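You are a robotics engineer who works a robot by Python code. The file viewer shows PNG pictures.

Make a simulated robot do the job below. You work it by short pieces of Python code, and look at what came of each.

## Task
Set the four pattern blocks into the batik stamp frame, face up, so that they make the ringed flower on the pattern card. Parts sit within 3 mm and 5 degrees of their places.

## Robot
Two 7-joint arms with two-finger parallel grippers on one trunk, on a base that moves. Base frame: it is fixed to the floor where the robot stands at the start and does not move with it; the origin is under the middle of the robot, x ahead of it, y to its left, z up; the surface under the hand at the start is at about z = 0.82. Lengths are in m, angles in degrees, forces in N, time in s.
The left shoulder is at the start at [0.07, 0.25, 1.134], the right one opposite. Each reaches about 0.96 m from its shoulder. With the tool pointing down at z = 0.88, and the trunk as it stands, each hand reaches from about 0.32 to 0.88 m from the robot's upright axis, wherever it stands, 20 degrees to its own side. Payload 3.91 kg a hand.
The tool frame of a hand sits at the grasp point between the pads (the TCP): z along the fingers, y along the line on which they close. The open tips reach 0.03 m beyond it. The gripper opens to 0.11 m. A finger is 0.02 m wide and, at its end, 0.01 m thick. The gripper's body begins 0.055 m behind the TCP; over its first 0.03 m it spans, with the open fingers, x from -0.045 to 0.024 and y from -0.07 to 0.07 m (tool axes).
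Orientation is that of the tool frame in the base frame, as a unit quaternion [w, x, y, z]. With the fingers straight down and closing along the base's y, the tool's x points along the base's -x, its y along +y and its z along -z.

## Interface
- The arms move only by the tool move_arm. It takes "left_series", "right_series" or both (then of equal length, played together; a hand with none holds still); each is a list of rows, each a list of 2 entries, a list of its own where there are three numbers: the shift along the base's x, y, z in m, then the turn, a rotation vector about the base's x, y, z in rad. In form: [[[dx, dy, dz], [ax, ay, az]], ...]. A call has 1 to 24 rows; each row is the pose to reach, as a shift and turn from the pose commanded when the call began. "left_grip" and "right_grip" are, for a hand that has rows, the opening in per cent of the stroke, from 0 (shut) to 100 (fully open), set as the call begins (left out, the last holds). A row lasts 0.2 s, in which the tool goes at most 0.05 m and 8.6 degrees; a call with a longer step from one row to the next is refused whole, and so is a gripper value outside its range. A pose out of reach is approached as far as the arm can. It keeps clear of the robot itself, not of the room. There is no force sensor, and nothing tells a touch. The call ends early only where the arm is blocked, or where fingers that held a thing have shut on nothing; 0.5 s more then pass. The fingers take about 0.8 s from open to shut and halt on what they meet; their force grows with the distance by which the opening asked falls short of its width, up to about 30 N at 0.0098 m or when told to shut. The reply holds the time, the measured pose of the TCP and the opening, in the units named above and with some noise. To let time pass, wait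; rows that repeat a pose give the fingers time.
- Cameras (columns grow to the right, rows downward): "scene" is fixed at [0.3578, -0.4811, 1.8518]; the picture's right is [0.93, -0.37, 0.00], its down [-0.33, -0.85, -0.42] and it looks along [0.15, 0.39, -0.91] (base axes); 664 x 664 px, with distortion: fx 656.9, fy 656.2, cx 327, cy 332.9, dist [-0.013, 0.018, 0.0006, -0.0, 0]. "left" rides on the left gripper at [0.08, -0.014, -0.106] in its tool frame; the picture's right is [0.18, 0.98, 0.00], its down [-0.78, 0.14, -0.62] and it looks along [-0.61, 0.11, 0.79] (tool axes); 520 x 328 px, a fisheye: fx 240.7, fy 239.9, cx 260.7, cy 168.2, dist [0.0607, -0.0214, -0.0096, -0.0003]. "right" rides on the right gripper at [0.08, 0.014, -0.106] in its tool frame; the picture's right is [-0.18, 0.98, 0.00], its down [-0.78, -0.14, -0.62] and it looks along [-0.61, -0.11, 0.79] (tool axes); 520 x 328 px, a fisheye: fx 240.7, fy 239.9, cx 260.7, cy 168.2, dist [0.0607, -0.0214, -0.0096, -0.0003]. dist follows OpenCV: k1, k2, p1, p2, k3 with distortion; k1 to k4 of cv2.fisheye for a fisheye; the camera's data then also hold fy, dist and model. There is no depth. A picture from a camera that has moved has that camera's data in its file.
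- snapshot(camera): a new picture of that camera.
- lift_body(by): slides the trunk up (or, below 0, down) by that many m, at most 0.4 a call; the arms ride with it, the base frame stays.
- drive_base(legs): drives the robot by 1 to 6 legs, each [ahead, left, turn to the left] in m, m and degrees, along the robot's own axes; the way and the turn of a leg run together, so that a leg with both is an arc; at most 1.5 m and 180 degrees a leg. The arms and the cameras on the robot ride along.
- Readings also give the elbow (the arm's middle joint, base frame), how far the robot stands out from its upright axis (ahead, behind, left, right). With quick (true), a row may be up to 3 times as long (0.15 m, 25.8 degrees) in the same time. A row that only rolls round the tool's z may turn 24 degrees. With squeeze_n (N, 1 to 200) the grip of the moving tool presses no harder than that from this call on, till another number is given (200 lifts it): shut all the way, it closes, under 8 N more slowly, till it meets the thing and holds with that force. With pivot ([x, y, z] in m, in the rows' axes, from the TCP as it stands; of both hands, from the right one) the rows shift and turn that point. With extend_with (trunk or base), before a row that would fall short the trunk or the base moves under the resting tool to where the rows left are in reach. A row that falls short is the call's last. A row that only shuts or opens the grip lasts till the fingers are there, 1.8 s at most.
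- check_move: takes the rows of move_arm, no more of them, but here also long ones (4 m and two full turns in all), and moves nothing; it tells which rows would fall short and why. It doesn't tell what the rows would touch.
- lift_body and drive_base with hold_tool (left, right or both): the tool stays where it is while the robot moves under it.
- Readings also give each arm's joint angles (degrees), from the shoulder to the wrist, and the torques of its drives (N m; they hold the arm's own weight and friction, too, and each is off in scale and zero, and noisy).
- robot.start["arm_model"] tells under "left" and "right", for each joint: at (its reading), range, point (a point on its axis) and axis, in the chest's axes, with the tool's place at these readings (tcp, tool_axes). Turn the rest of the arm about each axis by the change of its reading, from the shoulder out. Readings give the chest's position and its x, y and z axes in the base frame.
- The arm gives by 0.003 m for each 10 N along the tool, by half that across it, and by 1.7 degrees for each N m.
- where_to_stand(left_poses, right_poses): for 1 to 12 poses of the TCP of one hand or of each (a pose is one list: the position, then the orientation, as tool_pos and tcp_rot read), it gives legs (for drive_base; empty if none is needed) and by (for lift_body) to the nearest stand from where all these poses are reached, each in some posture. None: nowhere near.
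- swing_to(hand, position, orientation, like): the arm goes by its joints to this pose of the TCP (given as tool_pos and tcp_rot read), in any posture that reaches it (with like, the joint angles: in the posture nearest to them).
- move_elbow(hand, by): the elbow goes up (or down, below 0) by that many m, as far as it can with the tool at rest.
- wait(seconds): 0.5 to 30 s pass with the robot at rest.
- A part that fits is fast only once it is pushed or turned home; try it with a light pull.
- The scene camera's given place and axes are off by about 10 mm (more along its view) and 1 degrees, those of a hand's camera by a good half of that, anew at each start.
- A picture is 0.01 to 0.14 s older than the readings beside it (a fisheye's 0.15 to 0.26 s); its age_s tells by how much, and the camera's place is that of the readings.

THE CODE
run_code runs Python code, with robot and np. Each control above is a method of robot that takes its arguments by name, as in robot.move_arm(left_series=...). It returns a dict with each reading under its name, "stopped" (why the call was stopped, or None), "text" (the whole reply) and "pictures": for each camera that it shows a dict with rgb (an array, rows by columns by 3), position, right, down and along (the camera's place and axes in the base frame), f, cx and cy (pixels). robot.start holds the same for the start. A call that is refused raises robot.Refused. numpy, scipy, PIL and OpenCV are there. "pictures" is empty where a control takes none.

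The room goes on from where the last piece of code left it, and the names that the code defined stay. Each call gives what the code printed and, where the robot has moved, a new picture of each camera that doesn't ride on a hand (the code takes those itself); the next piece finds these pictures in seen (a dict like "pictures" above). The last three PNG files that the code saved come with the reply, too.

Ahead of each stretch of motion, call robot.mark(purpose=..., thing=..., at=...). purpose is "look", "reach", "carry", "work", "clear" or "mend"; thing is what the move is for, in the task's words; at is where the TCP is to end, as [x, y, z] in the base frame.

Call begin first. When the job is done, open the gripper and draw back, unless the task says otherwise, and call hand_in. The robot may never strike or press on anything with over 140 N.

Request:
begin()

```text
The code runs in /workdir/runs/start0.
time_s: 0.0
left_tool_pos: [0.6853, 0.1034, 1.1445]
left_tcp_rot: [-0.001, 0.001, 1.0, 0.001]
left_grip_width: 0.1102
left_joint angles: [95.4, 17.5, -66.3, 68.6, 85.3, -115.4, 51.1]
left_joint torques: [29.15, -1.57, 8.77, 0.66, 0.61, -0.05, -0.33]
left_elbow: [0.4571, 0.3521, 1.1813]
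right_tool_pos: [0.5079, -0.2756, 1.1817]
right_tcp_rot: [-0.001, 0.001, 1.0, 0.0]
right_grip_width: 0.1099
right_joint angles: [105.4, 51.9, -72.3, 106.2, 108.9, -115.2, 60.1]
right_joint torques: [25.9, -3.63, 7.2, -2.41, 0.14, 0.01, 0.08]
right_elbow: [0.32, -0.5526, 1.2152]
trunk travel left (down, up): [-0.569, 0.371]
robot x, y, heading: [0.0006, -0.0003, -0.1]
stands out: [0.743, 0.29, 0.438, 0.635]
chest position: [0.0053, -0.0015, 1.1352]
chest axes: [[1.0, 0.0, -0.0043], [0.0, 1.0, 0.0008], [0.0043, -0.0008, 1.0]]
at 0 s; pictures: scene
```

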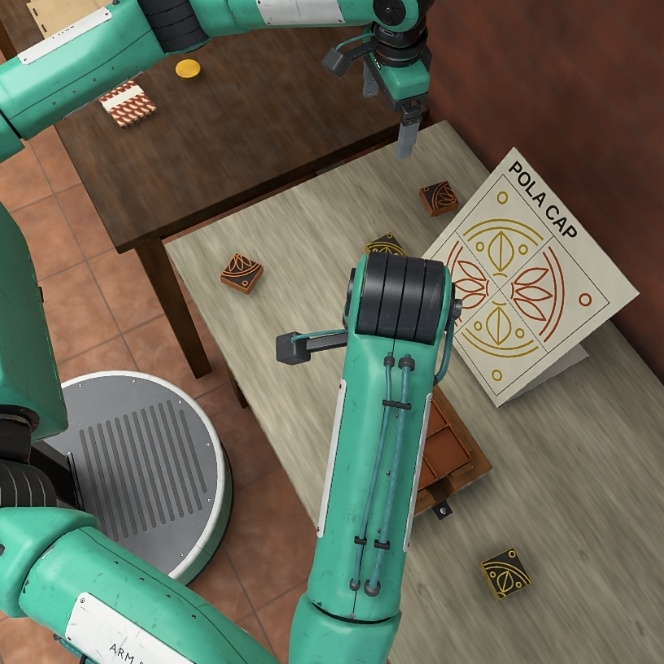

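```python
from PIL import Image
import cv2
print(robot.start.keys())
for k in robot.start:
    if k not in('pictures','text'): print(k, robot.start[k])
P={}
for c in ['scene','left','right']:
    r=robot.snapshot(camera=c)
    p=r['pictures'][c]; P[c]=p
    print(c,{k:v for k,v in p.items() if k!='rgb'})
    im=Image.fromarray(p['rgb']); im=im.resize((im.width*2,im.height*2),Image.LANCZOS); im.save(c+'.png')
```

```text
dict_keys(['stopped', 'text', 'time_s', 'left_tool_pos', 'left_tcp_rot', 'left_grip_width', 'left_joint angles', 'left_joint torques', 'left_elbow', 'right_tool_pos', 'right_tcp_rot', 'right_grip_width', 'right_joint angles', 'right_joint torques', 'right_elbow', 'trunk travel left (down, up)', 'robot x, y, heading', 'stands out', 'chest position', 'chest axes', 'pictures', 'arm_model'])
stopped None
time_s 0.0
left_tool_pos [0.6853, 0.1034, 1.1445]
left_tcp_rot [-0.001, 0.001, 1.0, 0.001]
left_grip_width 0.1102
left_joint angles [95.4, 17.5, -66.3, 68.6, 85.3, -115.4, 51.1]
left_joint torques [29.15, -1.57, 8.77, 0.66, 0.61, -0.05, -0.33]
left_elbow [0.4571, 0.3521, 1.1813]
right_tool_pos [0.5079, -0.2756, 1.1817]
right_tcp_rot [-0.001, 0.001, 1.0, 0.0]
right_grip_width 0.1099
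right_joint angles [105.4, 51.9, -72.3, 106.2, 108.9, -115.2, 60.1]
right_joint torques [25.9, -3.63, 7.2, -2.41, 0.14, 0.01, 0.08]
right_elbow [0.32, -0.5526, 1.2152]
trunk travel left (down, up) [-0.569, 0.371]
robot x, y, heading [0.0006, -0.0003, -0.1]
stands out [0.743, 0.29, 0.438, 0.635]
chest position [0.0053, -0.0015, 1.1352]
chest axes [[1.0, 0.0, -0.0043], [0.0, 1.0, 0.0008], [0.0043, -0.0008, 1.0]]
arm_model {'left': {'at': [95.45, 17.48, -66.29, 68.61, 85.3, -115.36, 51.13], 'range': [[-66.0, 170.0], [-23.0, 147.0], [-147.0, 147.0], [2.0, 144.0], [-164.0, 164.0], [-115.0, 115.0], [-172.0, 172.0]], 'point': [[0.0651, 0.1754, 0.0005], [0.0651, 0.251, 0.0004], [0.179, 0.287, 0.0117], [0.4494, 0.3537, 0.0467], [0.5321, 0.2824, 0.0967], [0.674, 0.1054, 0.2056], [0.6744, 0.1054, 0.1506]], 'axis': [[0.0, -1.0, 0.0008], [-0.0993, 0.0008, 0.9951], [-0.9491, -0.3004, -0.0944], [0.2111, -0.3844, -0.8987], [-0.5638, 0.7032, -0.4332], [-0.7785, -0.6276, -0.0055], [-0.0077, 0.0007, 1.0]], 'slides': [False, False, False, False, False, False, False], 'tcp': [0.6755, 0.1053, 0.0157], 'tool_axes': [[-1.0, 0.0, -0.0077], [0.0, 1.0, -0.0007], [0.0077, -0.0007, -1.0]]}, 'right': {'at': [105.45, 51.91, -72.3, 106.19, 108.86, -115.22, 60.1], 'range': [[-66.0, 170.0], [-23.0, 147.0], [-147.0, 147.0], [2.0, 144.0], [-164.0, 164.0], [-115.0, 115.0], [-172.0, 172.0]], 'point': [[0.0651, -0.1734, 0.0008], [0.0651, -0.249, 0.0008], [0.1364, -0.3435, 0.0209], [0.3155, -0.552, 0.0777], [0.3836, -0.471, 0.1345], [0.4964, -0.2737, 0.2424], [0.4969, -0.2738, 0.1874]], 'axis': [[0.0, -1.0, 0.0008], [0.2705, -0.0008, -0.9627], [0.5939, -0.7869, 0.1675], [-0.4881, -0.1869, 0.8526], [0.4487, 0.7841, 0.4287], [0.8663, -0.4995, 0.0072], [0.0076, -0.0011, -1.0]], 'slides': [False, False, False, False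, False, False, False], 'tcp': [0.4979, -0.2739, 0.0524], 'tool_axes': [[-1.0, 0.0012, -0.0076], [0.0012, 1.0, -0.0011], [0.0076, -0.0011, -1.0]]}}
scene {'position': array([ 0.3578, -0.4811,  1.8518]), 'right': array([ 0.9298, -0.3681,  0.    ]), 'down': array([-0.3346, -0.8452, -0.4167]), 'along': array([ 0.1534,  0.3874, -0.9091]), 'f': 656.9, 'cx': 327.0, 'cy': 332.9, 'fy': 656.2, 'dist': array([-0.013 ,  0.018 ,  0.0006, -0.    ,  0.    ]), 'model': 'radial', 'age_s': 0.034}
left {'position': array([0.6072, 0.0892, 1.25  ]), 'right': array([-0.178,  0.984,  0.001]), 'down': array([0.7766, 0.1399, 0.6144]), 'along': array([ 0.6044,  0.1102, -0.789 ]), 'f': 240.7, 'cx': 260.7, 'cy': 168.2, 'fy': 239.9, 'dist': array([ 0.0607, -0.0214, -0.0096, -0.0003]), 'model': 'fisheye', 'age_s': 0.224}
right {'position': array([ 0.4274, -0.2606,  1.2874]), 'right': array([1.788e-01, 9.839e-01, 2.000e-04]), 'down': array([ 0.7757, -0.141 ,  0.6152]), 'along': array([ 0.6053, -0.1099, -0.7883]), 'f': 240.7, 'cx': 260.7, 'cy': 168.2, 'fy': 239.9, 'dist': array([ 0.0607, -0.0214, -0.0096, -0.0003]), 'model': 'fisheye', 'age_s': 0.201}
at 0 s; pictures: scene.png, left.png, right.png
```

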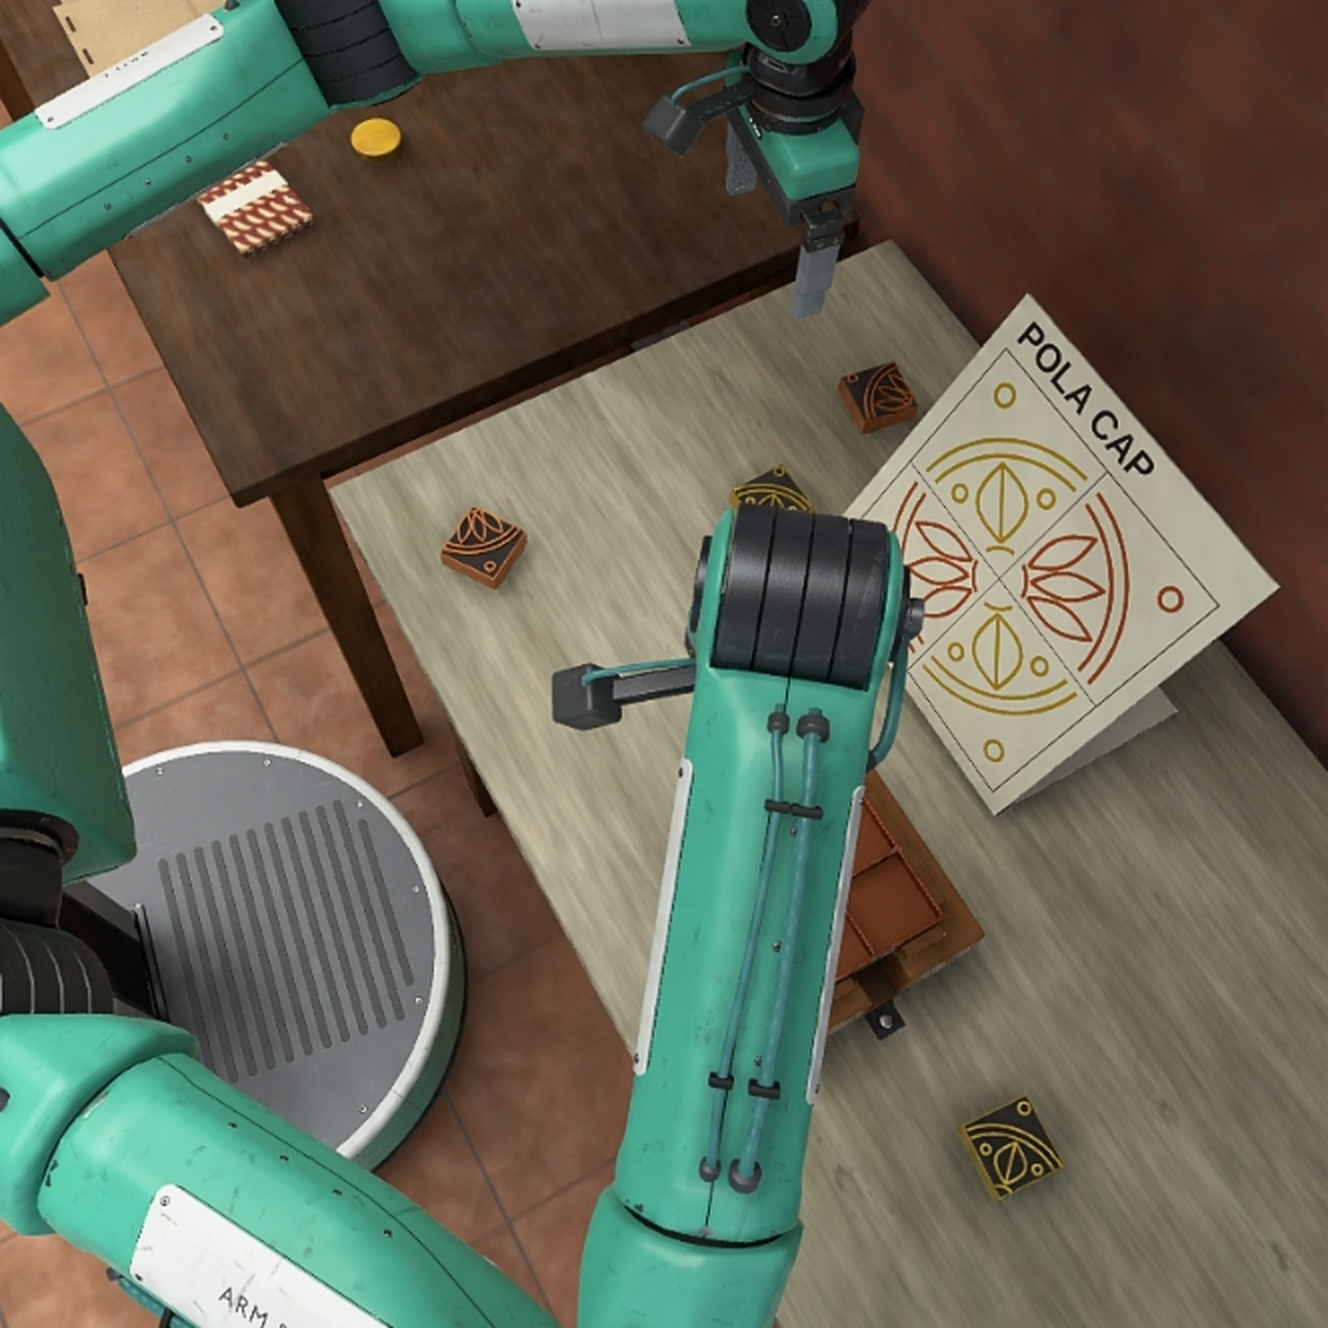

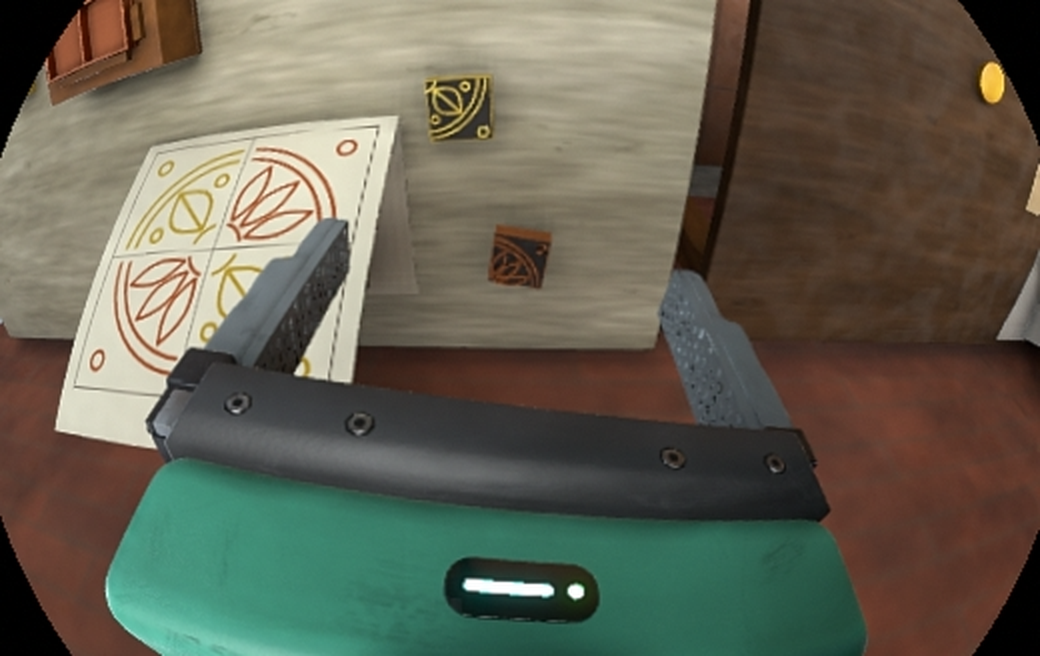

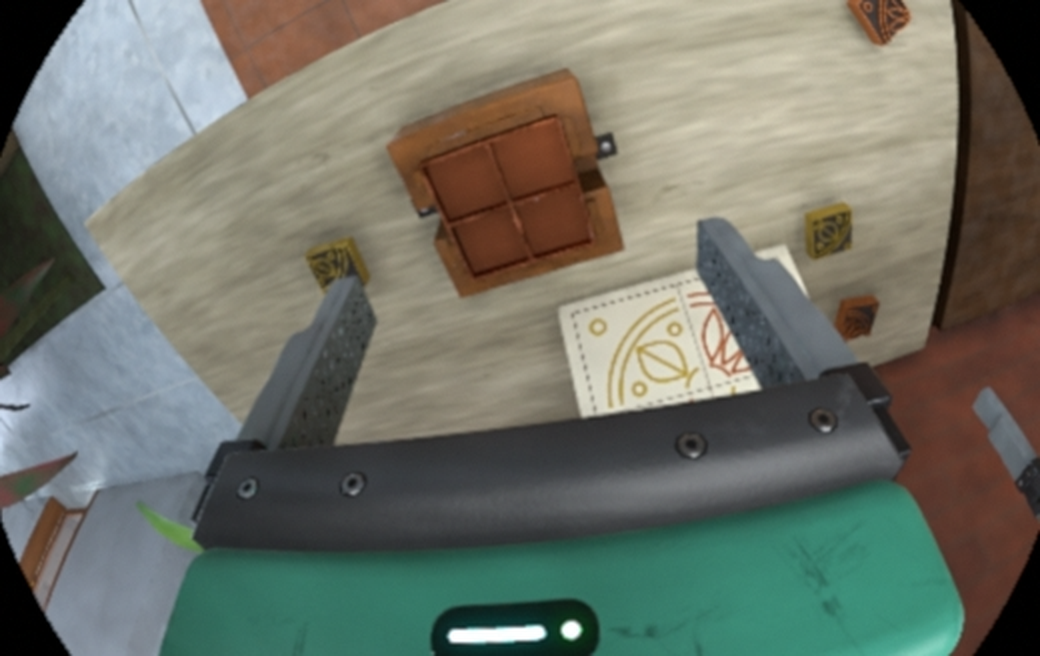

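```python
from scipy.spatial.transform import Rotation as Rot
def Kof(p): return np.array([[p['f'],0,p['cx']],[0,p['fy'],p['cy']],[0,0,1.]])
def Rof(p):
    M=np.array([p['right'],p['down'],p['along']]).T
    U,_,Vt=np.linalg.svd(M); return U@Vt
def ray(p,uv):
    uv=np.array(uv,float).reshape(-1,1,2)
    if p['model']=='fisheye': n=cv2.fisheye.undistortPoints(uv,Kof(p),np.array(p['dist'],float))
    else: n=cv2.undistortPoints(uv,Kof(p),np.array(p['dist'],float))
    n=n.reshape(-1,2); d=np.c_[n,np.ones(len(n))]@Rof(p).T
    return d/np.linalg.norm(d,axis=1,keepdims=True)
def onz(p,uv,z):
    d=ray(p,uv); o=np.array(p['position']); return o+d*((z-o[2])/d[:,2:3])
def proj(p,X):
    X=np.array(X,float).reshape(-1,3); c=(X-p['position'])@Rof(p)
    if p['model']=='fisheye': uv,_=cv2.fisheye.projectPoints(c.reshape(-1,1,3),np.zeros(3),np.zeros(3),Kof(p),np.array(p['dist'],float))
    else: uv,_=cv2.projectPoints(c,np.zeros(3),np.zeros(3),Kof(p),np.array(p['dist'],float))
    return uv.reshape(-1,2)
def tri(obs):
    A=np.zeros((3,3));b=np.zeros(3)
    for p,uv in obs:
        d=ray(p,uv)[0];M=np.eye(3)-np.outer(d,d);A+=M;b+=M@p['position']
    X=np.linalg.solve(A,b)
    return X,[np.round(proj(p,X)[0]-uv,1) for p,uv in obs]
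def crop(p,x0,y0,x1,y1,s=8,grid=10):
    a=p['rgb'][y0:y1,x0:x1]
    a=cv2.resize(a,None,fx=s,fy=s,interpolation=cv2.INTER_CUBIC).copy()
    if grid:
        for x in range((x0+grid-1)//grid*grid,x1,grid):
            X=int((x-x0+.5)*s); cv2.line(a,(X,0),(X,8),(0,255,255),1); cv2.putText(a,str(x),(X-12,20),0,.38,(0,255,255),1)
        for y in range((y0+grid-1)//grid*grid,y1,grid):
            Y=int((y-y0+.5)*s); cv2.line(a,(0,Y),(8,Y),(0,255,255),1); cv2.putText(a,str(y),(10,Y+4),0,.38,(0,255,255),1)
    return a
def save(a,n): Image.fromarray(a).save(n)
def avg(cam,n=6):
    ps=[robot.snapshot(camera=cam)['pictures'][cam] for i in range(n)]
    p=dict(ps[-1]); p['rgb']=np.mean([q['rgb'].astype(float) for q in ps],0).round().astype(np.uint8)
    for k in('position','right','down','along'): p[k]=np.mean([q[k] for q in ps],0)
    return p
P0={c:avg(c) for c in ['scene','left','right']}
save(crop(P0['right'],180,20,330,160,7),'a.png')
save(crop(P0['scene'],400,370,550,620,5),'b.png')
S=P0['scene']
save(np.vstack([np.hstack([crop(S,212,245,272,305),crop(S,355,220,415,280)]),np.hstack([crop(S,410,170,470,230),crop(S,475,543,535,603)])]),'c.png')
```

```text
at 0 s; pictures: a.png, b.png, c.png
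```

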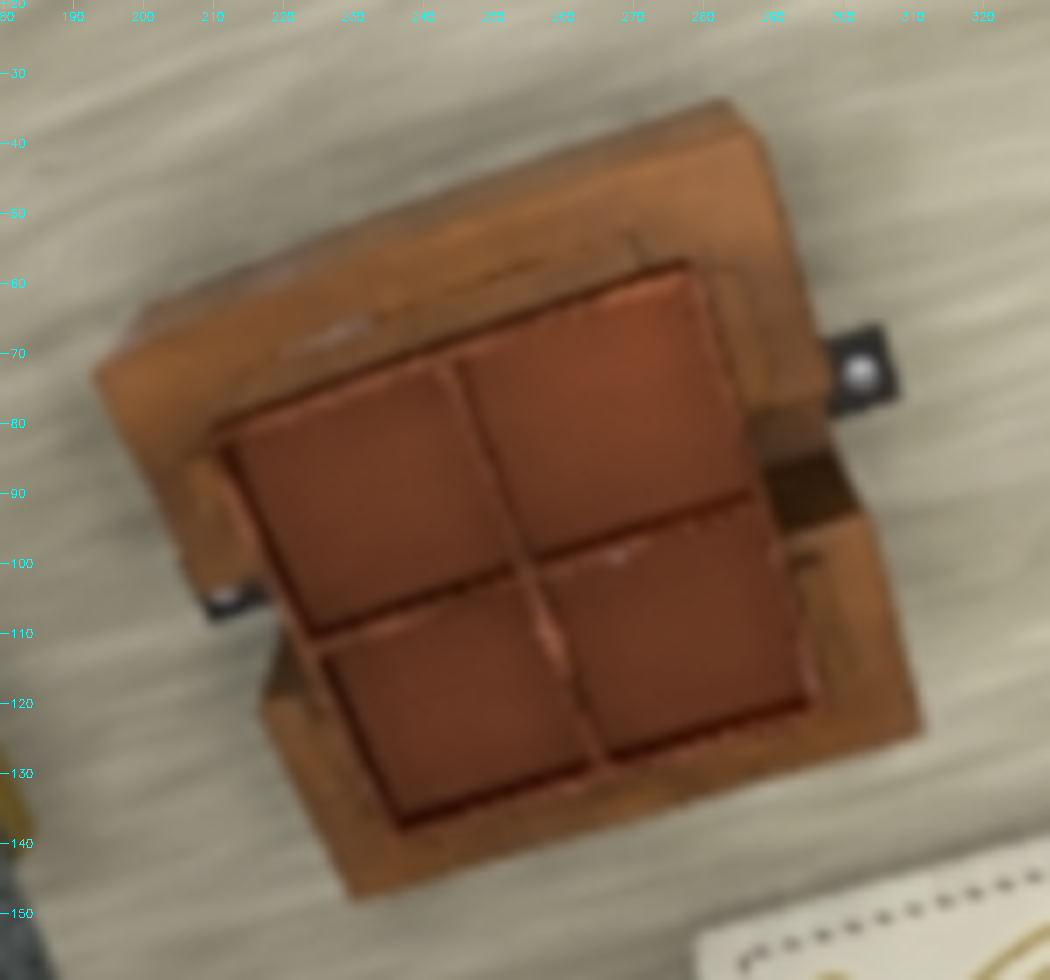

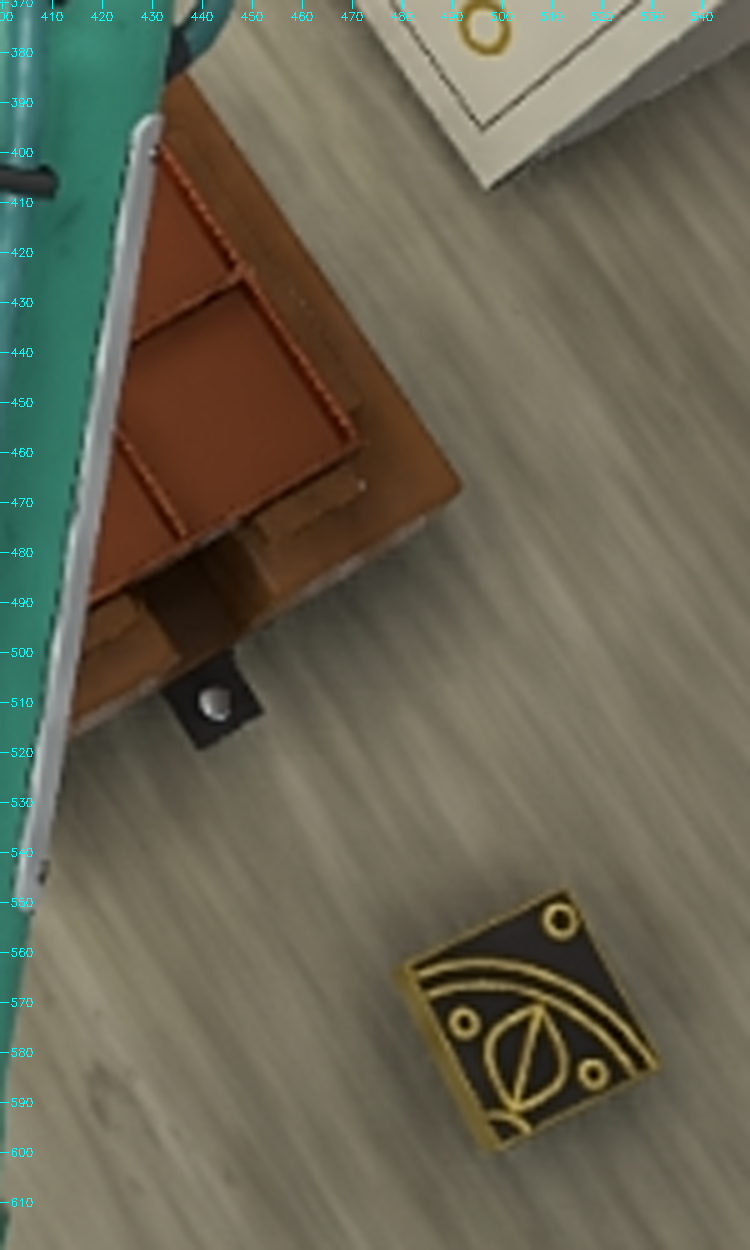

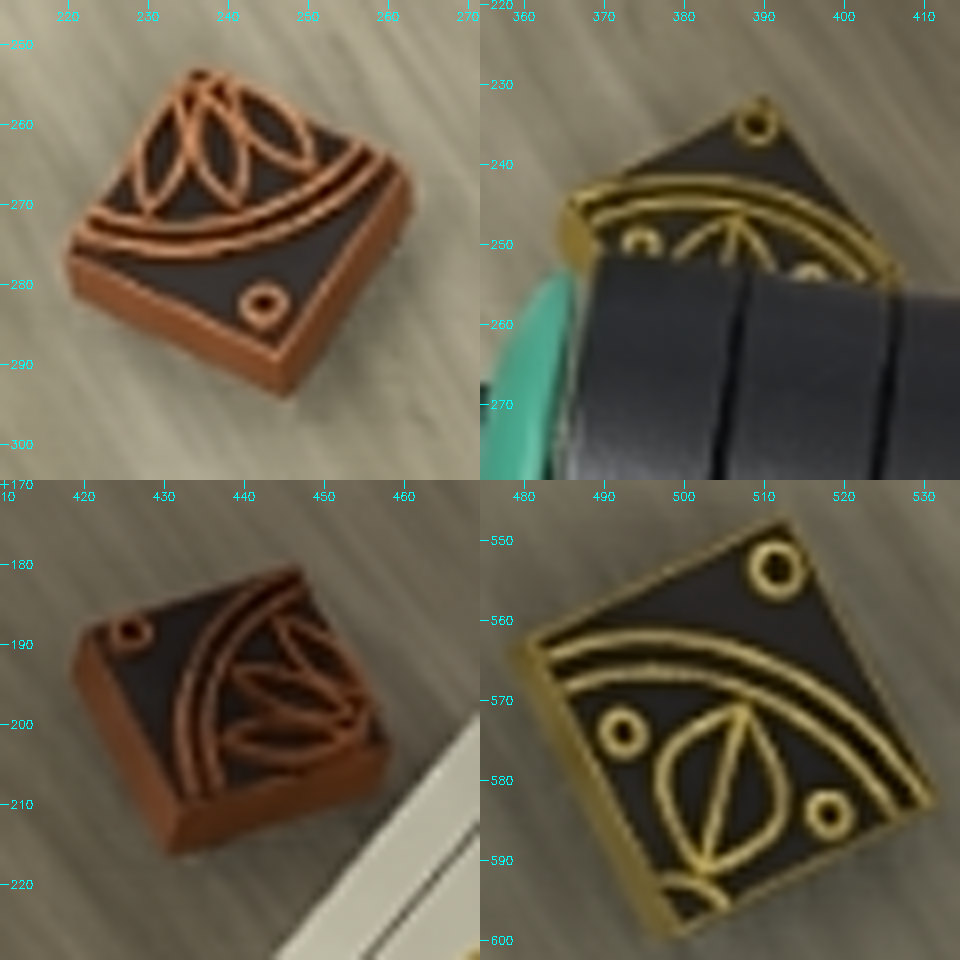

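```python
L=P0['left'];R=P0['right']
save(np.vstack([np.hstack([crop(L,200,25,260,85),crop(L,230,100,290,160)]),np.hstack([crop(R,385,85,445,145),crop(R,400,130,460,190)])]),'a.png')
save(np.hstack([crop(R,140,105,200,165),crop(R,410,0,470,60)]),'b.png')
save(crop(L,0,0,120,70,8),'c.png')
```

```text
at 0 s; pictures: a.png, b.png, c.png
```

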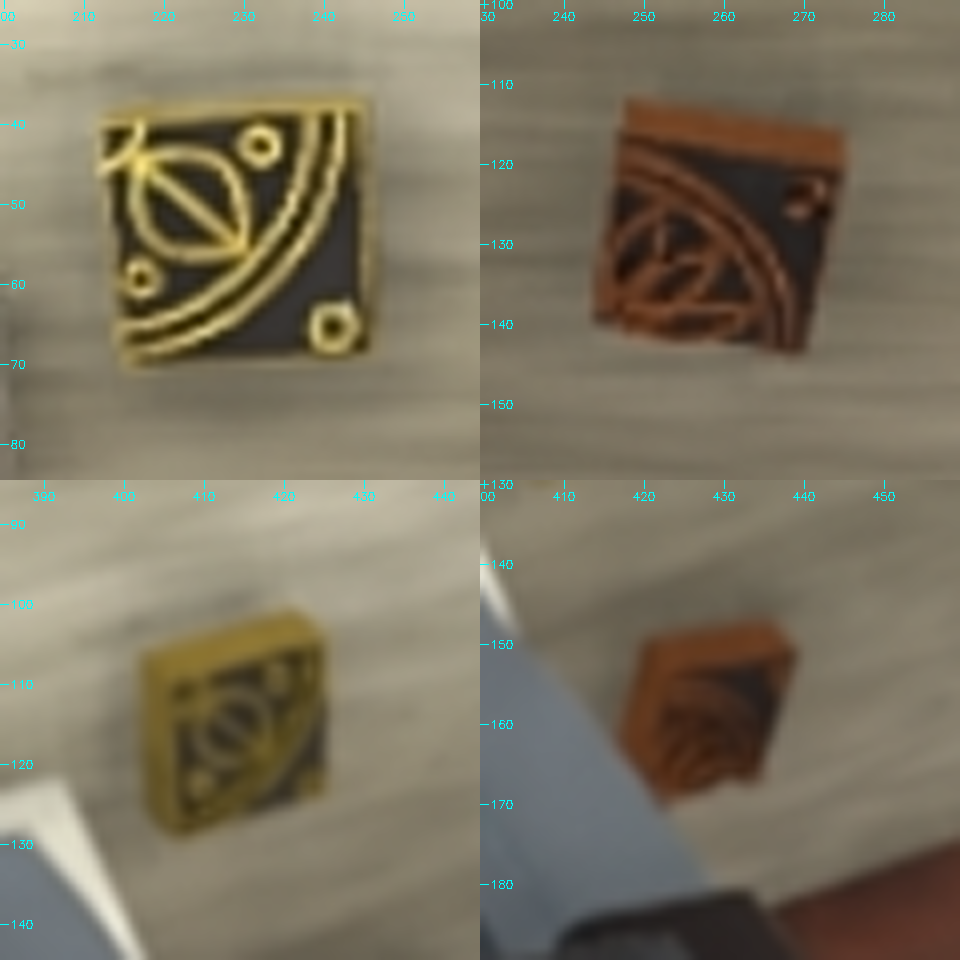

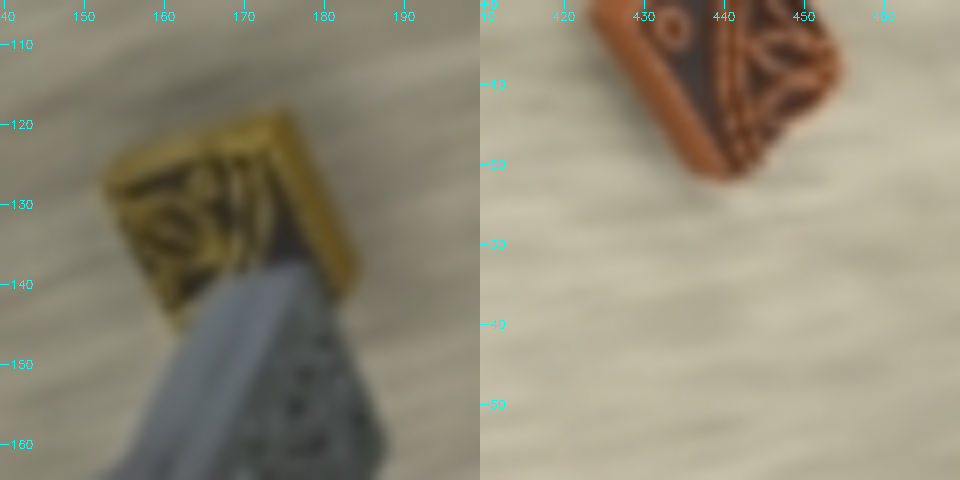

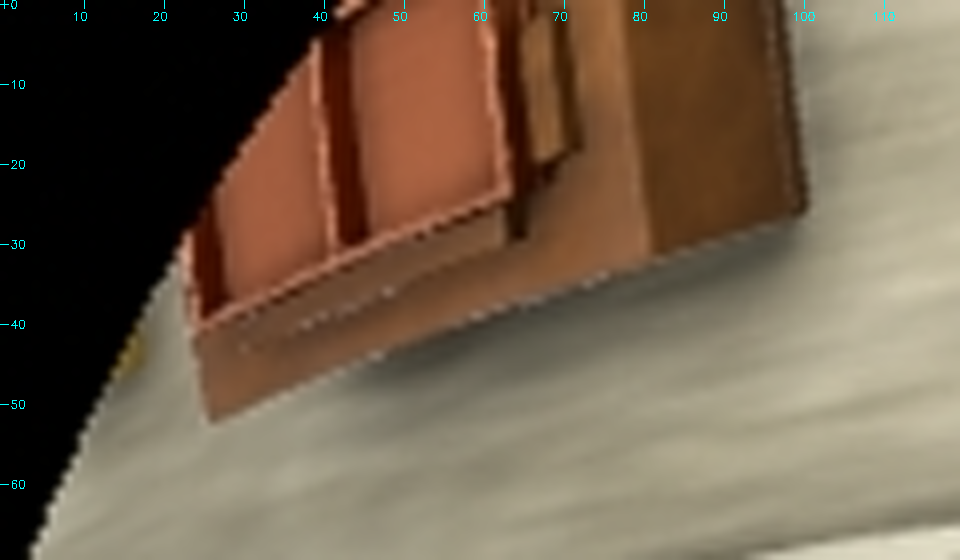

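```python
C={'Aring':[(S,(389.2,235)),(L,(241,65.3)),(R,(423.5,122))],
'Bring':[(S,(425.7,188.3)),(L,(270.2,124.3))],
'Cring':[(S,(244.3,282.3)),(R,(433.6,2.8))],
'Dr1':[(S,(492.3,574)),(R,(165,127.5))],
'frFR':[(S,(471.5,458)),(R,(236,138.5)),(L,(24,41))],
'wFR':[(S,(492.5,467)),(R,(230,148.7)),(L,(25.8,52.5))],
'wFL':[(R,(312,124.5)),(L,(81,31.5))],
'frFL':[(R,(296.5,121)),(L,(63.5,24))],
'screwR':[(S,(442.5,510.2)),(R,(212,105))],
'cardBR':[(S,(497,407.5)),(R,(279,153)),(L,(75.5,74))],
'cardBRr':[(S,(496.7,375)),(R,(298.7,163.3)),(L,(82.7,84))],
'cardTRr':[(S,(585,299.5)),(L,(48.3,179.7))],
'cardTR':[(S,(639.5,293)),(L,(27.5,215.5))],
'cardBL':[(R,(392.5,122.5)),(L,(199,57.5))],
'disc':[(S,(187.7,68)),(L,(496,41))],
'tabFL':[(S,(445,120)),(L,(328.5,174)),(R,(462,174))]}
for k,o in C.items():
    X,e=tri(o);print(k,X.round(4),e)
print(onz(S,[(514.5,147)],1.02))
for n,pts in dict(C=[(236.5,252.5),(262,265.5),(246.5,289),(219.5,276)],B=[(419.5,188.5),(447,180),(459.5,202),(432.5,210.5)],D=[(512.5,547.3),(531.5,582.5),(499,600),(480.5,562.5)]).items():
    X=onz(S,pts,.84);print(n,X.mean(0).round(4),np.linalg.norm(X-np.roll(X,1,0),axis=1).round(4),np.degrees(np.arctan2(*(X-np.roll(X,1,0))[:,1::-1].T)).round(1))
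```

```text
Aring [0.7037 0.0778 0.8481] [array([2.2, 3.6]), array([ 2.2, -2.2]), array([2.1, 1.7])]
Bring [0.798  0.1411 0.8712] [array([-0.1,  0.1]), array([-0. ,  0.2])]
Cring [0.4342 0.1441 0.7519] [array([-0.6,  0.6]), array([0.3, 0.6])]
Dr1 [ 0.6073 -0.4949  0.8654] [array([ 2. , -1.9]), array([-1. , -1.6])]
frFR [ 0.6495 -0.3446  0.8986] [array([5.9, 0.2]), array([1.9, 0.5]), array([ 0.5, -4.8])]
wFR [ 0.6785 -0.3653  0.8807] [array([ 6.2, -0.2]), array([ 1.9, -0.5]), array([-0.1, -3.9])]
wFL [ 0.6564 -0.2026  0.8798] [array([-0.4,  1.6]), array([ 0.9, -1.7])]
frFL [ 0.6379 -0.2327  0.8923] [array([-0.4,  1.8]), array([ 1. , -1.9])]
screwR [ 0.5837 -0.3873  0.8554] [array([ 2.4, -2.5]), array([-1.5, -2.2])]
cardBR [ 0.7486 -0.2724  0.8229] [array([ 4.8, -0.5]), array([1.2, 0.3]), array([ 0.3, -4. ])]
cardBRr [ 0.7603 -0.2303  0.8559] [array([4.2, 0. ]), array([ 1.6, -0.2]), array([-0.2, -3. ])]
cardTRr [ 0.86   -0.2139  1.0255] [array([ 1.4, -1.4]), array([-0.2, -1.6])]
cardTR [ 0.9007 -0.2492  1.079 ] [array([ 1.5, -1.7]), array([-0.3, -1.7])]
cardBL [ 7.081e-01 -6.000e-04  8.234e-01] [array([-0.3,  1. ]), array([ 0.7, -1.1])]
disc [0.4815 0.6263 0.8207] [array([0.9, 6.1]), array([3.8, 3.3])]
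tabFL [0.935  0.3172 0.8098] [array([0.4, 1.7]), array([0.5, 0.8]), array([ 0.5, -0.2])]
[[0.89883746 0.06817157 1.02      ]]
C [0.4318 0.1192 0.84  ] [0.0555 0.0542 0.0537 0.0555] [  39.1  -51.5 -139.5  130.4]
B [0.8299 0.1371 0.84  ] [0.0543 0.057  0.0543 0.0552] [ 91.3  -1.2 -90.6 178.8]
D [ 0.6289 -0.5024  0.84  ] [0.0537 0.0534 0.0548 0.0553] [   1.7  -87.5 -176.3   91.3]
at 0 s; pictures: none, as the robot has not moved
```

```python
def q2R(q): return Rot.from_quat([q[1],q[2],q[3],q[0]]).as_matrix()
def shot(cam,n=5):
    rs=[robot.snapshot(camera=cam) for i in range(n)]
    ps=[r['pictures'][cam] for r in rs]
    p=dict(ps[-1]); p['rgb']=np.mean([q['rgb'].astype(float) for q in ps],0).round().astype(np.uint8)
    for k in('position','right','down','along'): p[k]=np.mean([q[k] for q in ps],0)
    p['cam']=cam; p['sd']=np.std([q['position'] for q in ps],0)
    return p,rs
p,rs=shot('right'); print(rs[0].keys(), rs[0]['text'], p['sd'])
for r in rs: print(r['pictures']['right']['position'],r['pictures']['right']['along'])
for c in P0: P0[c]['cam']=c
def mark(a,uv,x0,y0,s,col=(255,0,0),r=3):
    for u,v in np.array(uv).reshape(-1,2): cv2.circle(a,(int((u-x0+.5)*s),int((v-y0+.5)*s)),r,col,1)
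    return a
rows=[]
for c in['left','right']:
    p=P0[c];T=np.array(robot.start[c+'_tool_pos']);Rt=q2R(robot.start[c+'_tcp_rot'])
    pts=np.array([[x,s*y,0.03] for s in(-1,1) for y in(.055,.065) for x in(-.01,.01)])
    uv=proj(p,T+pts@Rt.T);print(uv.round(1))
    row=[]
    for k in(0,4):
        x0,y0=(uv[k:k+4].mean(0)-[30,20]).astype(int)
        row.append(mark(crop(p,x0,y0,x0+60,y0+60),uv[k:k+4],x0,y0,8))
    rows.append(np.hstack(row))
save(np.vstack(rows),'a.png')
```

```text
dict_keys(['stopped', 'text', 'taken', 'pictures']) taken [0. 0. 0.]
[ 0.4274 -0.2606  1.2874] [ 0.6053 -0.1099 -0.7883]
[ 0.4274 -0.2606  1.2874] [ 0.6053 -0.1099 -0.7883]
[ 0.4274 -0.2606  1.2874] [ 0.6053 -0.1099 -0.7883]
[ 0.4274 -0.2606  1.2874] [ 0.6053 -0.1099 -0.7883]
[ 0.4274 -0.2606  1.2874] [ 0.6053 -0.1099 -0.7883]
[[177.5 137.4]
 [177.3 110.6]
 [163.5 135.5]
 [162.4 108.8]
 [333.8 161.2]
 [343.9 137.7]
 [346.2 163.2]
 [356.8 140.3]]
[[187.6 163.3]
 [177.7 140.2]
 [175.4 165.3]
 [164.9 142.7]
 [342.5 140.4]
 [342.8 114. ]
 [356.5 138.6]
 [357.6 112.3]]
at 0 s; pictures: a.png
```

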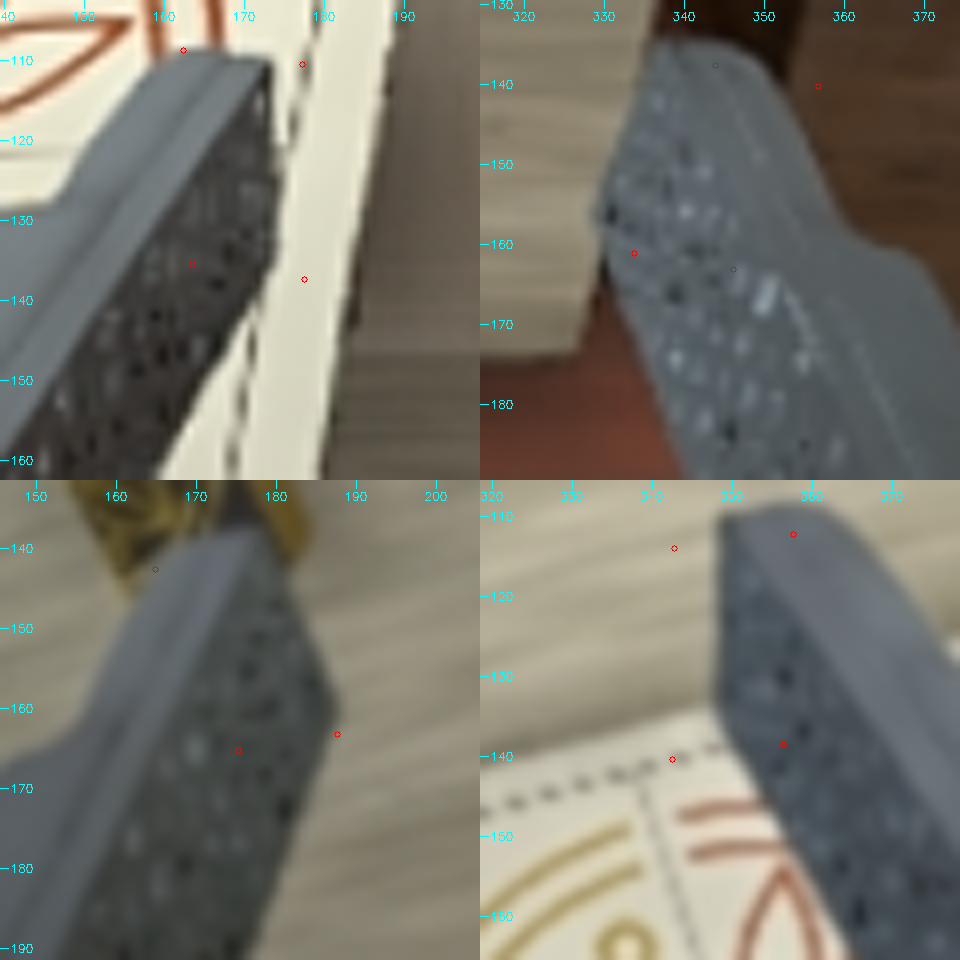

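```python
from scipy.optimize import least_squares
MOUNT={}
for c in['left','right']:
    p=P0[c];T=np.array(robot.start[c+'_tool_pos']);Rt=q2R(robot.start[c+'_tcp_rot'])
    print(c,(Rt.T@(p['position']-T)).round(4),(Rt.T@Rof(p)).T.round(4))
    MOUNT[c]=(Rt.T@(p['position']-T),Rt.T@Rof(p))
DEL={c:np.zeros(6) for c in['scene','left','right']}
def cor(p,D=None):
    d=(D or DEL)[p['cam']];Rc=Rof(p);q=dict(p)
    q['position']=p['position']+Rc@d[:3];M=Rc@Rot.from_rotvec(d[3:]).as_matrix()
    q['right'],q['down'],q['along']=M.T;return q
def toolcam(c):
    q=dict(P0[c]);q['position']=MOUNT[c][0];q['right'],q['down'],q['along']=MOUNT[c][1].T;return q
TIPS={'left':[((.01,-.055,.03),(173.8,109.7),.7),((-.01,-.055,.03),(174.3,136.5),1.5),((.01,.055,.03),(336.7,134.3),.7),((-.01,.055,.03),(328,157.5),1.5)],
'right':[((.01,-.055,.03),(178.3,136.8),.7),((-.01,-.055,.03),(188.3,161),1.5),((.01,.055,.03),(348.3,110),.7),((-.01,.055,.03),(347.7,135),1.5)]}
def BA(C,ontable,usetips=True):
    keys=list(C);cams=['scene','left','right']
    x0=np.r_[np.concatenate([DEL[c] for c in cams]),.82,np.concatenate([tri([(cor(p),uv) for p,uv in C[k]])[0] for k in keys])]
    def f(x):
        D={c:x[6*i:6*i+6] for i,c in enumerate(cams)};r=[]
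        for c,(a,b) in zip(cams,[(.008,.7),(.004,.45),(.004,.45)]): r+=list(D[c][:3]/a)+list(D[c][3:]/np.radians(b))
        r.append((x[18]-.82)/.005);cache={}
        for i,k in enumerate(keys):
            X=x[19+3*i:22+3*i]
            for p,uv in C[k]:
                if id(p) not in cache: cache[id(p)]=cor(p,D)
                r+=list((proj(cache[id(p)],X)[0]-uv)/.6)
            if k in ontable: r.append((X[2]-x[18]-ontable[k][0])/ontable[k][1])
        if usetips:
          for c in TIPS:
            q=cor(toolcam(c),D)
            for X,uv,s in TIPS[c]: r+=list((proj(q,X)[0]-uv)/s)
        return np.array(r)
    s=least_squares(f,x0,loss='soft_l1',x_scale=.01)
    x=s.x;sd=np.sqrt(np.diag(np.linalg.inv(s.jac.T@s.jac)))
    for i,c in enumerate(cams): DEL[c]=x[6*i:6*i+6];print(c,(DEL[c][:3]*1e3).round(1),np.degrees(DEL[c][3:]).round(2),(sd[6*i:6*i+3]*1e3).round(1))
    print('table',x[18],sd[18],'cost',s.cost)
    for i,k in enumerate(keys):
        X=x[19+3*i:22+3*i];print(k,X.round(4),(sd[19+3*i:22+3*i]*1e3).round(1),[list((proj(cor(p),X)[0]-uv).round(1)) for p,uv in C[k]])
    for c in TIPS: print(c,[list((proj(cor(toolcam(c)),X)[0]-uv).round(1)) for X,uv,s in TIPS[c]])
np.set_printoptions(suppress=True,linewidth=200,legacy='1.25')
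ont={'cardBR':(.001,.002),'cardBL':(.001,.002),'tabFL':(0,.001),'Aring':(.02,.003),'Bring':(.02,.003),'Cring':(.02,.003),'Dr1':(.02,.003),'screwR':(.005,.004)}
BA(C,ont,False);BA(C,ont)
```

```text
left [ 0.0783 -0.0141 -0.1054] [[ 0.18    0.9837  0.0013]
 [-0.775   0.1426 -0.6156]
 [-0.6058  0.1098  0.788 ]]
right [ 0.0807  0.0148 -0.1055] [[-1.768e-01  9.842e-01 -5.000e-04]
 [-7.747e-01 -1.395e-01 -6.168e-01]
 [-6.071e-01 -1.087e-01  7.872e-01]]
scene [4.1 6.2 5.8] [-0.25  0.35 -1.29] [6.6 6.6 7.2]
left [ 5.2  0.2 -1.4] [ 0.11 -0.63  0.39] [5.3 3.3 3.2]
right [-2.2  0.7  0.7] [-0.08  0.11  0.06] [4.1 3.2 3.2]
table 0.8208691505577194 0.004268546704462639 cost 15.239456178078331
Aring [0.7072 0.0766 0.8408] [4.5 5.7 4.6] [[0.1, 0.4], [0.3, -0.3], [0.2, 0.8]]
Bring [0.8101 0.1462 0.8441] [5.5 6.5 5.7] [[0.2, 0.4], [0.4, 0.0]]
Cring [0.4332 0.0744 0.8412] [4.1 6.1 5.2] [[-0.0, -0.1], [-0.2, 0.0]]
Dr1 [ 0.6228 -0.5063  0.8432] [5.  5.7 5.3] [[-0.0, 0.3], [0.7, 0.1]]
frFR [ 0.6518 -0.3502  0.8969] [4.5 4.9 4.6] [[-0.2, 0.1], [-0.0, 0.8], [0.2, -0.2]]
wFR [ 0.6808 -0.3708  0.8792] [4.7 5.1 4.7] [[-0.0, 0.1], [0.2, -0.3], [-0.2, 0.3]]
wFL [ 0.6538 -0.2032  0.8811] [4.2 4.8 4.4] [[0.0, -0.0], [-0.0, 0.0]]
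frFL [ 0.6349 -0.2332  0.8941] [4.1 4.7 4.3] [[-0.0, 0.1], [0.0, -0.1]]
screwR [ 0.5985 -0.3966  0.825 ] [4.7 5.3 5.6] [[0.4, -0.5], [-0.7, -1.3]]
cardBR [ 0.7515 -0.2777  0.8207] [5.  5.2 4.7] [[0.0, -0.4], [-0.4, 0.4], [-0.0, -0.5]]
cardBRr [ 0.7634 -0.2351  0.8526] [4.9 5.1 4.7] [[-0.0, -0.0], [-0.0, -0.4], [-0.1, 0.3]]
cardTRr [ 0.8627 -0.2196  1.0243] [4.9 5.2 3.7] [[-0.1, 0.1], [0.0, 0.2]]
cardTR [ 0.9022 -0.2541  1.0801] [5.1 5.3 3.7] [[0.0, -0.0], [-0.0, -0.0]]
cardBL [ 0.7078 -0.0005  0.8222] [4.4 5.4 4.5] [[-0.1, -0.1], [0.0, 0.1]]
disc [0.4804 0.6361 0.7995] [ 6.2 14.3 12.5] [[-0.0, -0.0], [-0.0, -0.0]]
tabFL [0.9265 0.3037 0.8206] [6.6 8.4 4.4] [[-0.3, -0.4], [-2.1, 0.1], [0.3, -0.2]]
left [[-1.0, 2.7], [-0.7, 2.3], [1.7, 3.2], [1.0, 3.5]]
right [[1.6, 1.9], [1.5, 1.0], [-2.4, 2.4], [-2.3, 3.9]]
scene [5.7 9.1 6.5] [ 0.03  0.34 -1.31] [6.4 6.  3.9]
left [ 4.5  2.  -3.4] [-0.07 -0.33  0.49] [1. 1. 1.]
right [-3.6  1.6  4.2] [-0.1   0.48  0.19] [0.8 0.8 0.9]
table 0.8209942708306401 0.0032258112964045045 cost 18.21186538253823
Aring [0.7094 0.0785 0.8413] [2.3 1.7 3.6] [[0.1, 0.7], [0.3, -0.2], [0.3, 0.7]]
Bring [0.8127 0.1487 0.8448] [3.6 2.5 5.3] [[0.1, 0.5], [0.4, 0.0]]
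Cring [0.4355 0.0765 0.8408] [1.9 3.2 4.3] [[0.0, 0.1], [0.1, -0.0]]
Dr1 [ 0.6252 -0.5043  0.8423] [2.6 2.8 3.8] [[-0.0, 0.2], [0.3, 0.1]]
frFR [ 0.6538 -0.3486  0.8971] [2.4 2.  3.7] [[-0.2, 0.1], [-0.1, 0.9], [0.2, -0.2]]
wFR [ 0.6828 -0.3691  0.8793] [2.6 2.1 3.7] [[-0.1, 0.1], [0.1, -0.2], [-0.1, 0.3]]
wFL [ 0.6556 -0.2022  0.8815] [2.1 1.6 3. ] [[0.0, -0.1], [-0.0, 0.1]]
frFL [ 0.6367 -0.2322  0.8945] [2.1 1.5 3. ] [[-0.0, 0.0], [0.0, -0.0]]
screwR [ 0.6008 -0.3947  0.8249] [2.7 2.5 5. ] [[0.4, -0.6], [-0.9, -1.4]]
cardBR [ 0.7536 -0.2758  0.8211] [2.8 2.1 3.5] [[-0.0, -0.3], [-0.4, 0.6], [0.0, -0.5]]
cardBRr [ 0.7654 -0.2334  0.8532] [2.7 1.9 3.5] [[-0.0, 0.0], [0.1, -0.2], [-0.1, 0.2]]
cardTRr [ 0.8642 -0.2187  1.0256] [2.7 2.  2.7] [[-0.1, 0.1], [0.0, 0.1]]
cardTR [ 0.9035 -0.2534  1.0812] [2.9 2.2 2.7] [[0.1, -0.1], [-0.0, -0.1]]
cardBL [0.7099 0.001  0.8225] [2.4 1.6 3.4] [[-0.1, -0.2], [0.0, 0.1]]
disc [0.4819 0.6324 0.8086] [3.3 9.9 9.2] [[-0.0, -0.2], [-0.2, -0.1]]
tabFL [0.9303 0.3081 0.8208] [4.1 4.2 3.4] [[-0.2, -0.5], [-2.1, 0.0], [0.2, -0.2]]
left [[-0.2, 0.1], [-0.1, -0.6], [0.4, 0.1], [-0.2, 0.2]]
right [[0.2, 0.0], [0.3, -0.3], [-0.3, -0.2], [-0.3, 1.8]]
at 0 s; pictures: none, as the robot has not moved
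```

```python
def quad(p,pts,z,n=''):
    X=onz(cor(p),pts,z);E=np.roll(X,-1,0)-X
    print(n,X.mean(0).round(4),(np.linalg.norm(E,axis=1)*1e3).round(1),np.degrees(np.arctan2(E[:,1],E[:,0])).round(1));return X
for n,pts in dict(C=[(236.5,252.5),(262,265.5),(246.5,289),(219.5,276)],B=[(419.5,188.5),(447,180),(459.5,202),(432.5,210.5)],D=[(512.5,547.3),(531.5,582.5),(499,600),(480.5,562.5)]).items(): quad(S,pts,.84,n)
quad(L,[(212,39.5),(245.5,37.5),(246.5,69.5),(215,70.5)],.84,'A')
quad(R,[(209.5,82),(278.5,58.5),(296.5,121),(236,139)],.895,'frame')
def Rz(a): return Rot.from_euler('z',a,degrees=True).as_matrix()
R0=np.diag([-1.,1,-1])
def quat(psi):
    x,y,z,w=Rot.from_matrix(Rz(psi)@R0).as_quat();return [w,x,y,z]
print(robot.where_to_stand(right_poses=[[.635,-.515,.855]+quat(3),[.635,-.515,.98]+quat(3),[.565,-.33,.98]+quat(188),[.435,.105,.855]+quat(131),[.62,-.32,.97]+quat(188)],
 left_poses=[[.835,.128,.855]+quat(-88),[.835,.128,.95]+quat(-88),[.555,-.275,.93]+quat(-82),[.69,.055,.865]+quat(5),[.612,-.265,.94]+quat(8)])['text'])
```

```text
C [0.4374 0.1013 0.84  ] [53.3 53.3 54.6 55.1] [ -50.1 -138.3  131.7   40.3]
B [0.8331 0.1296 0.84  ] [57.  53.8 55.2 53.8] [   0.4  -89.4 -179.7   92.5]
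D [ 0.6451 -0.5095  0.84  ] [53.1 54.7 55.  53.6] [ -86.4 -175.3   92.5    2.8]
A [0.6937 0.0564 0.84  ] [55.4 55.5 54.7 54.6] [ 100.9   10.1  -80.1 -169.2]
frame [ 0.5863 -0.2991  0.895 ] [119.8 118.9 117.8 119.5] [  98.3    7.8  -81.4 -171.3]
legs: [[0.15, -0.075, 0.0]]
by: 0.0
at 0 s; pictures: scene
```

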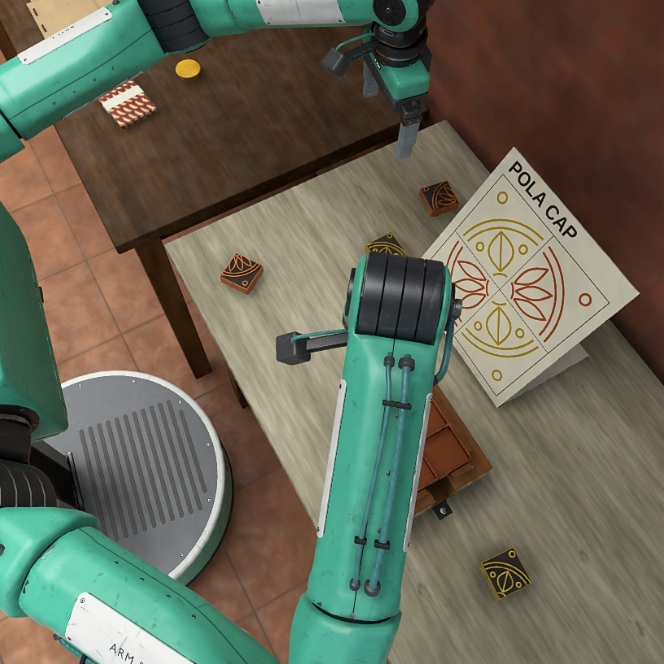

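```python
CMD={h:(np.array(robot.start[h+'_tool_pos']),q2R(robot.start[h+'_tcp_rot'])) for h in['left','right']}
def rowsfor(h,poses):
    T,Rt=CMD[h]
    return [[list(map(float,np.array(p)-T)),list(map(float,Rot.from_matrix(M@Rt.T).as_rotvec()))] for p,M in poses]
def Y(psi): return Rz(psi)@R0
def chk(h,l):
    try: print(h,l,'\n  ',robot.check_move(**{h+'_series':rowsfor(h,[(p[:3],Y(p[3])) for p in l])})['text'])
    except robot.Refused as e: print('refused',e)
chk('right',[[.645,-.51,.95,3],[.645,-.51,.855,3],[.645,-.51,.98,3],[.6,-.4,.98,95],[.56,-.33,.98,188],[.56,-.33,.93,188],[.56,-.33,.98,188],[.437,.10,.95,131],[.437,.10,.855,131],[.437,.10,.98,131],[.62,-.325,.98,188],[.62,-.325,.93,188]])
chk('left',[[.833,.13,.95,-88],[.833,.13,.855,-88]])
chk('left',[[.553,-.275,.98,-82],[.553,-.275,.925,-82]])
chk('left',[[.694,.056,.95,10],[.694,.056,.86,10],[.694,.056,.98,10],[.611,-.266,.98,8],[.611,-.266,.93,8]])
chk('left',[[.62,-.325,.98,8],[.62,-.325,.93,8]])
chk('right',[[.694,.056,.95,10],[.694,.056,.86,10]])
```

```text
right [[0.645, -0.51, 0.95, 3], [0.645, -0.51, 0.855, 3], [0.645, -0.51, 0.98, 3], [0.6, -0.4, 0.98, 95], [0.56, -0.33, 0.98, 188], [0.56, -0.33, 0.93, 188], [0.56, -0.33, 0.98, 188], [0.437, 0.1, 0.95, 131], [0.437, 0.1, 0.855, 131], [0.437, 0.1, 0.98, 131], [0.62, -0.325, 0.98, 188], [0.62, -0.325, 0.93, 188]] 
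   right hand would fall short: row 5, 6, 7, 8, 11, 12 (row 5: joint 3, 7 at its end (1 is at the shoulder); short by 0.012 m and 36.0 degrees; another posture of the arm reaches the last pose; with extend_with the robot looks for a place from which the rows are in reach)
left [[0.833, 0.13, 0.95, -88], [0.833, 0.13, 0.855, -88]] 
   left hand would fall short: row 2 (row 2: joint 4 at its end (1 is at the shoulder); short by 0.035 m and 0.0 degrees; the last pose is in reach with the trunk moved by -0.05 m; with extend_with the robot looks for a place from which the rows are in reach)
left [[0.553, -0.275, 0.98, -82], [0.553, -0.275, 0.925, -82]] 
   left hand would fall short: row 1, 2 (row 1: the arm would meet the other arm; short by 0.054 m and 10.0 degrees; another posture of the arm reaches the last pose; with extend_with the robot looks for a place from which the rows are in reach)
left [[0.694, 0.056, 0.95, 10], [0.694, 0.056, 0.86, 10], [0.694, 0.056, 0.98, 10], [0.611, -0.266, 0.98, 8], [0.611, -0.266, 0.93, 8]] 
   left hand would fall short: row 4, 5 (row 4: joint 2 at its end (1 is at the shoulder); short by 0.015 m and 0.0 degrees; no clear posture reaches the last pose from here; it does with the base 0.1 m ahead and 0.0 to the left; it does with the tool turned by [-15.0, -2.0, 0.0] degrees about the base axes; with extend_with the robot looks for a place from which the rows are in reach)
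left [[0.62, -0.325, 0.98, 8], [0.62, -0.325, 0.93, 8]] 
   left hand would fall short: row 1, 2 (row 1: joint 2 at its end (1 is at the shoulder); short by 0.094 m and 2.0 degrees; no clear posture reaches the last pose from here; it does with the base 0.071 m ahead and -0.071 to the left; it does with the tool turned by [-18.0, -24.0, 0.0] degrees about the base axes; with extend_with the robot looks for a place from which the rows are in reach)
right [[0.694, 0.056, 0.95, 10], [0.694, 0.056, 0.86, 10]] 
   right hand would fall short: row 1, 2 (row 1: the arm would meet the other arm; short by 0.084 m and 2.0 degrees; another posture of the arm reaches the last pose; with extend_with the robot looks for a place from which the rows are in reach)
at 0 s; pictures: scene
```

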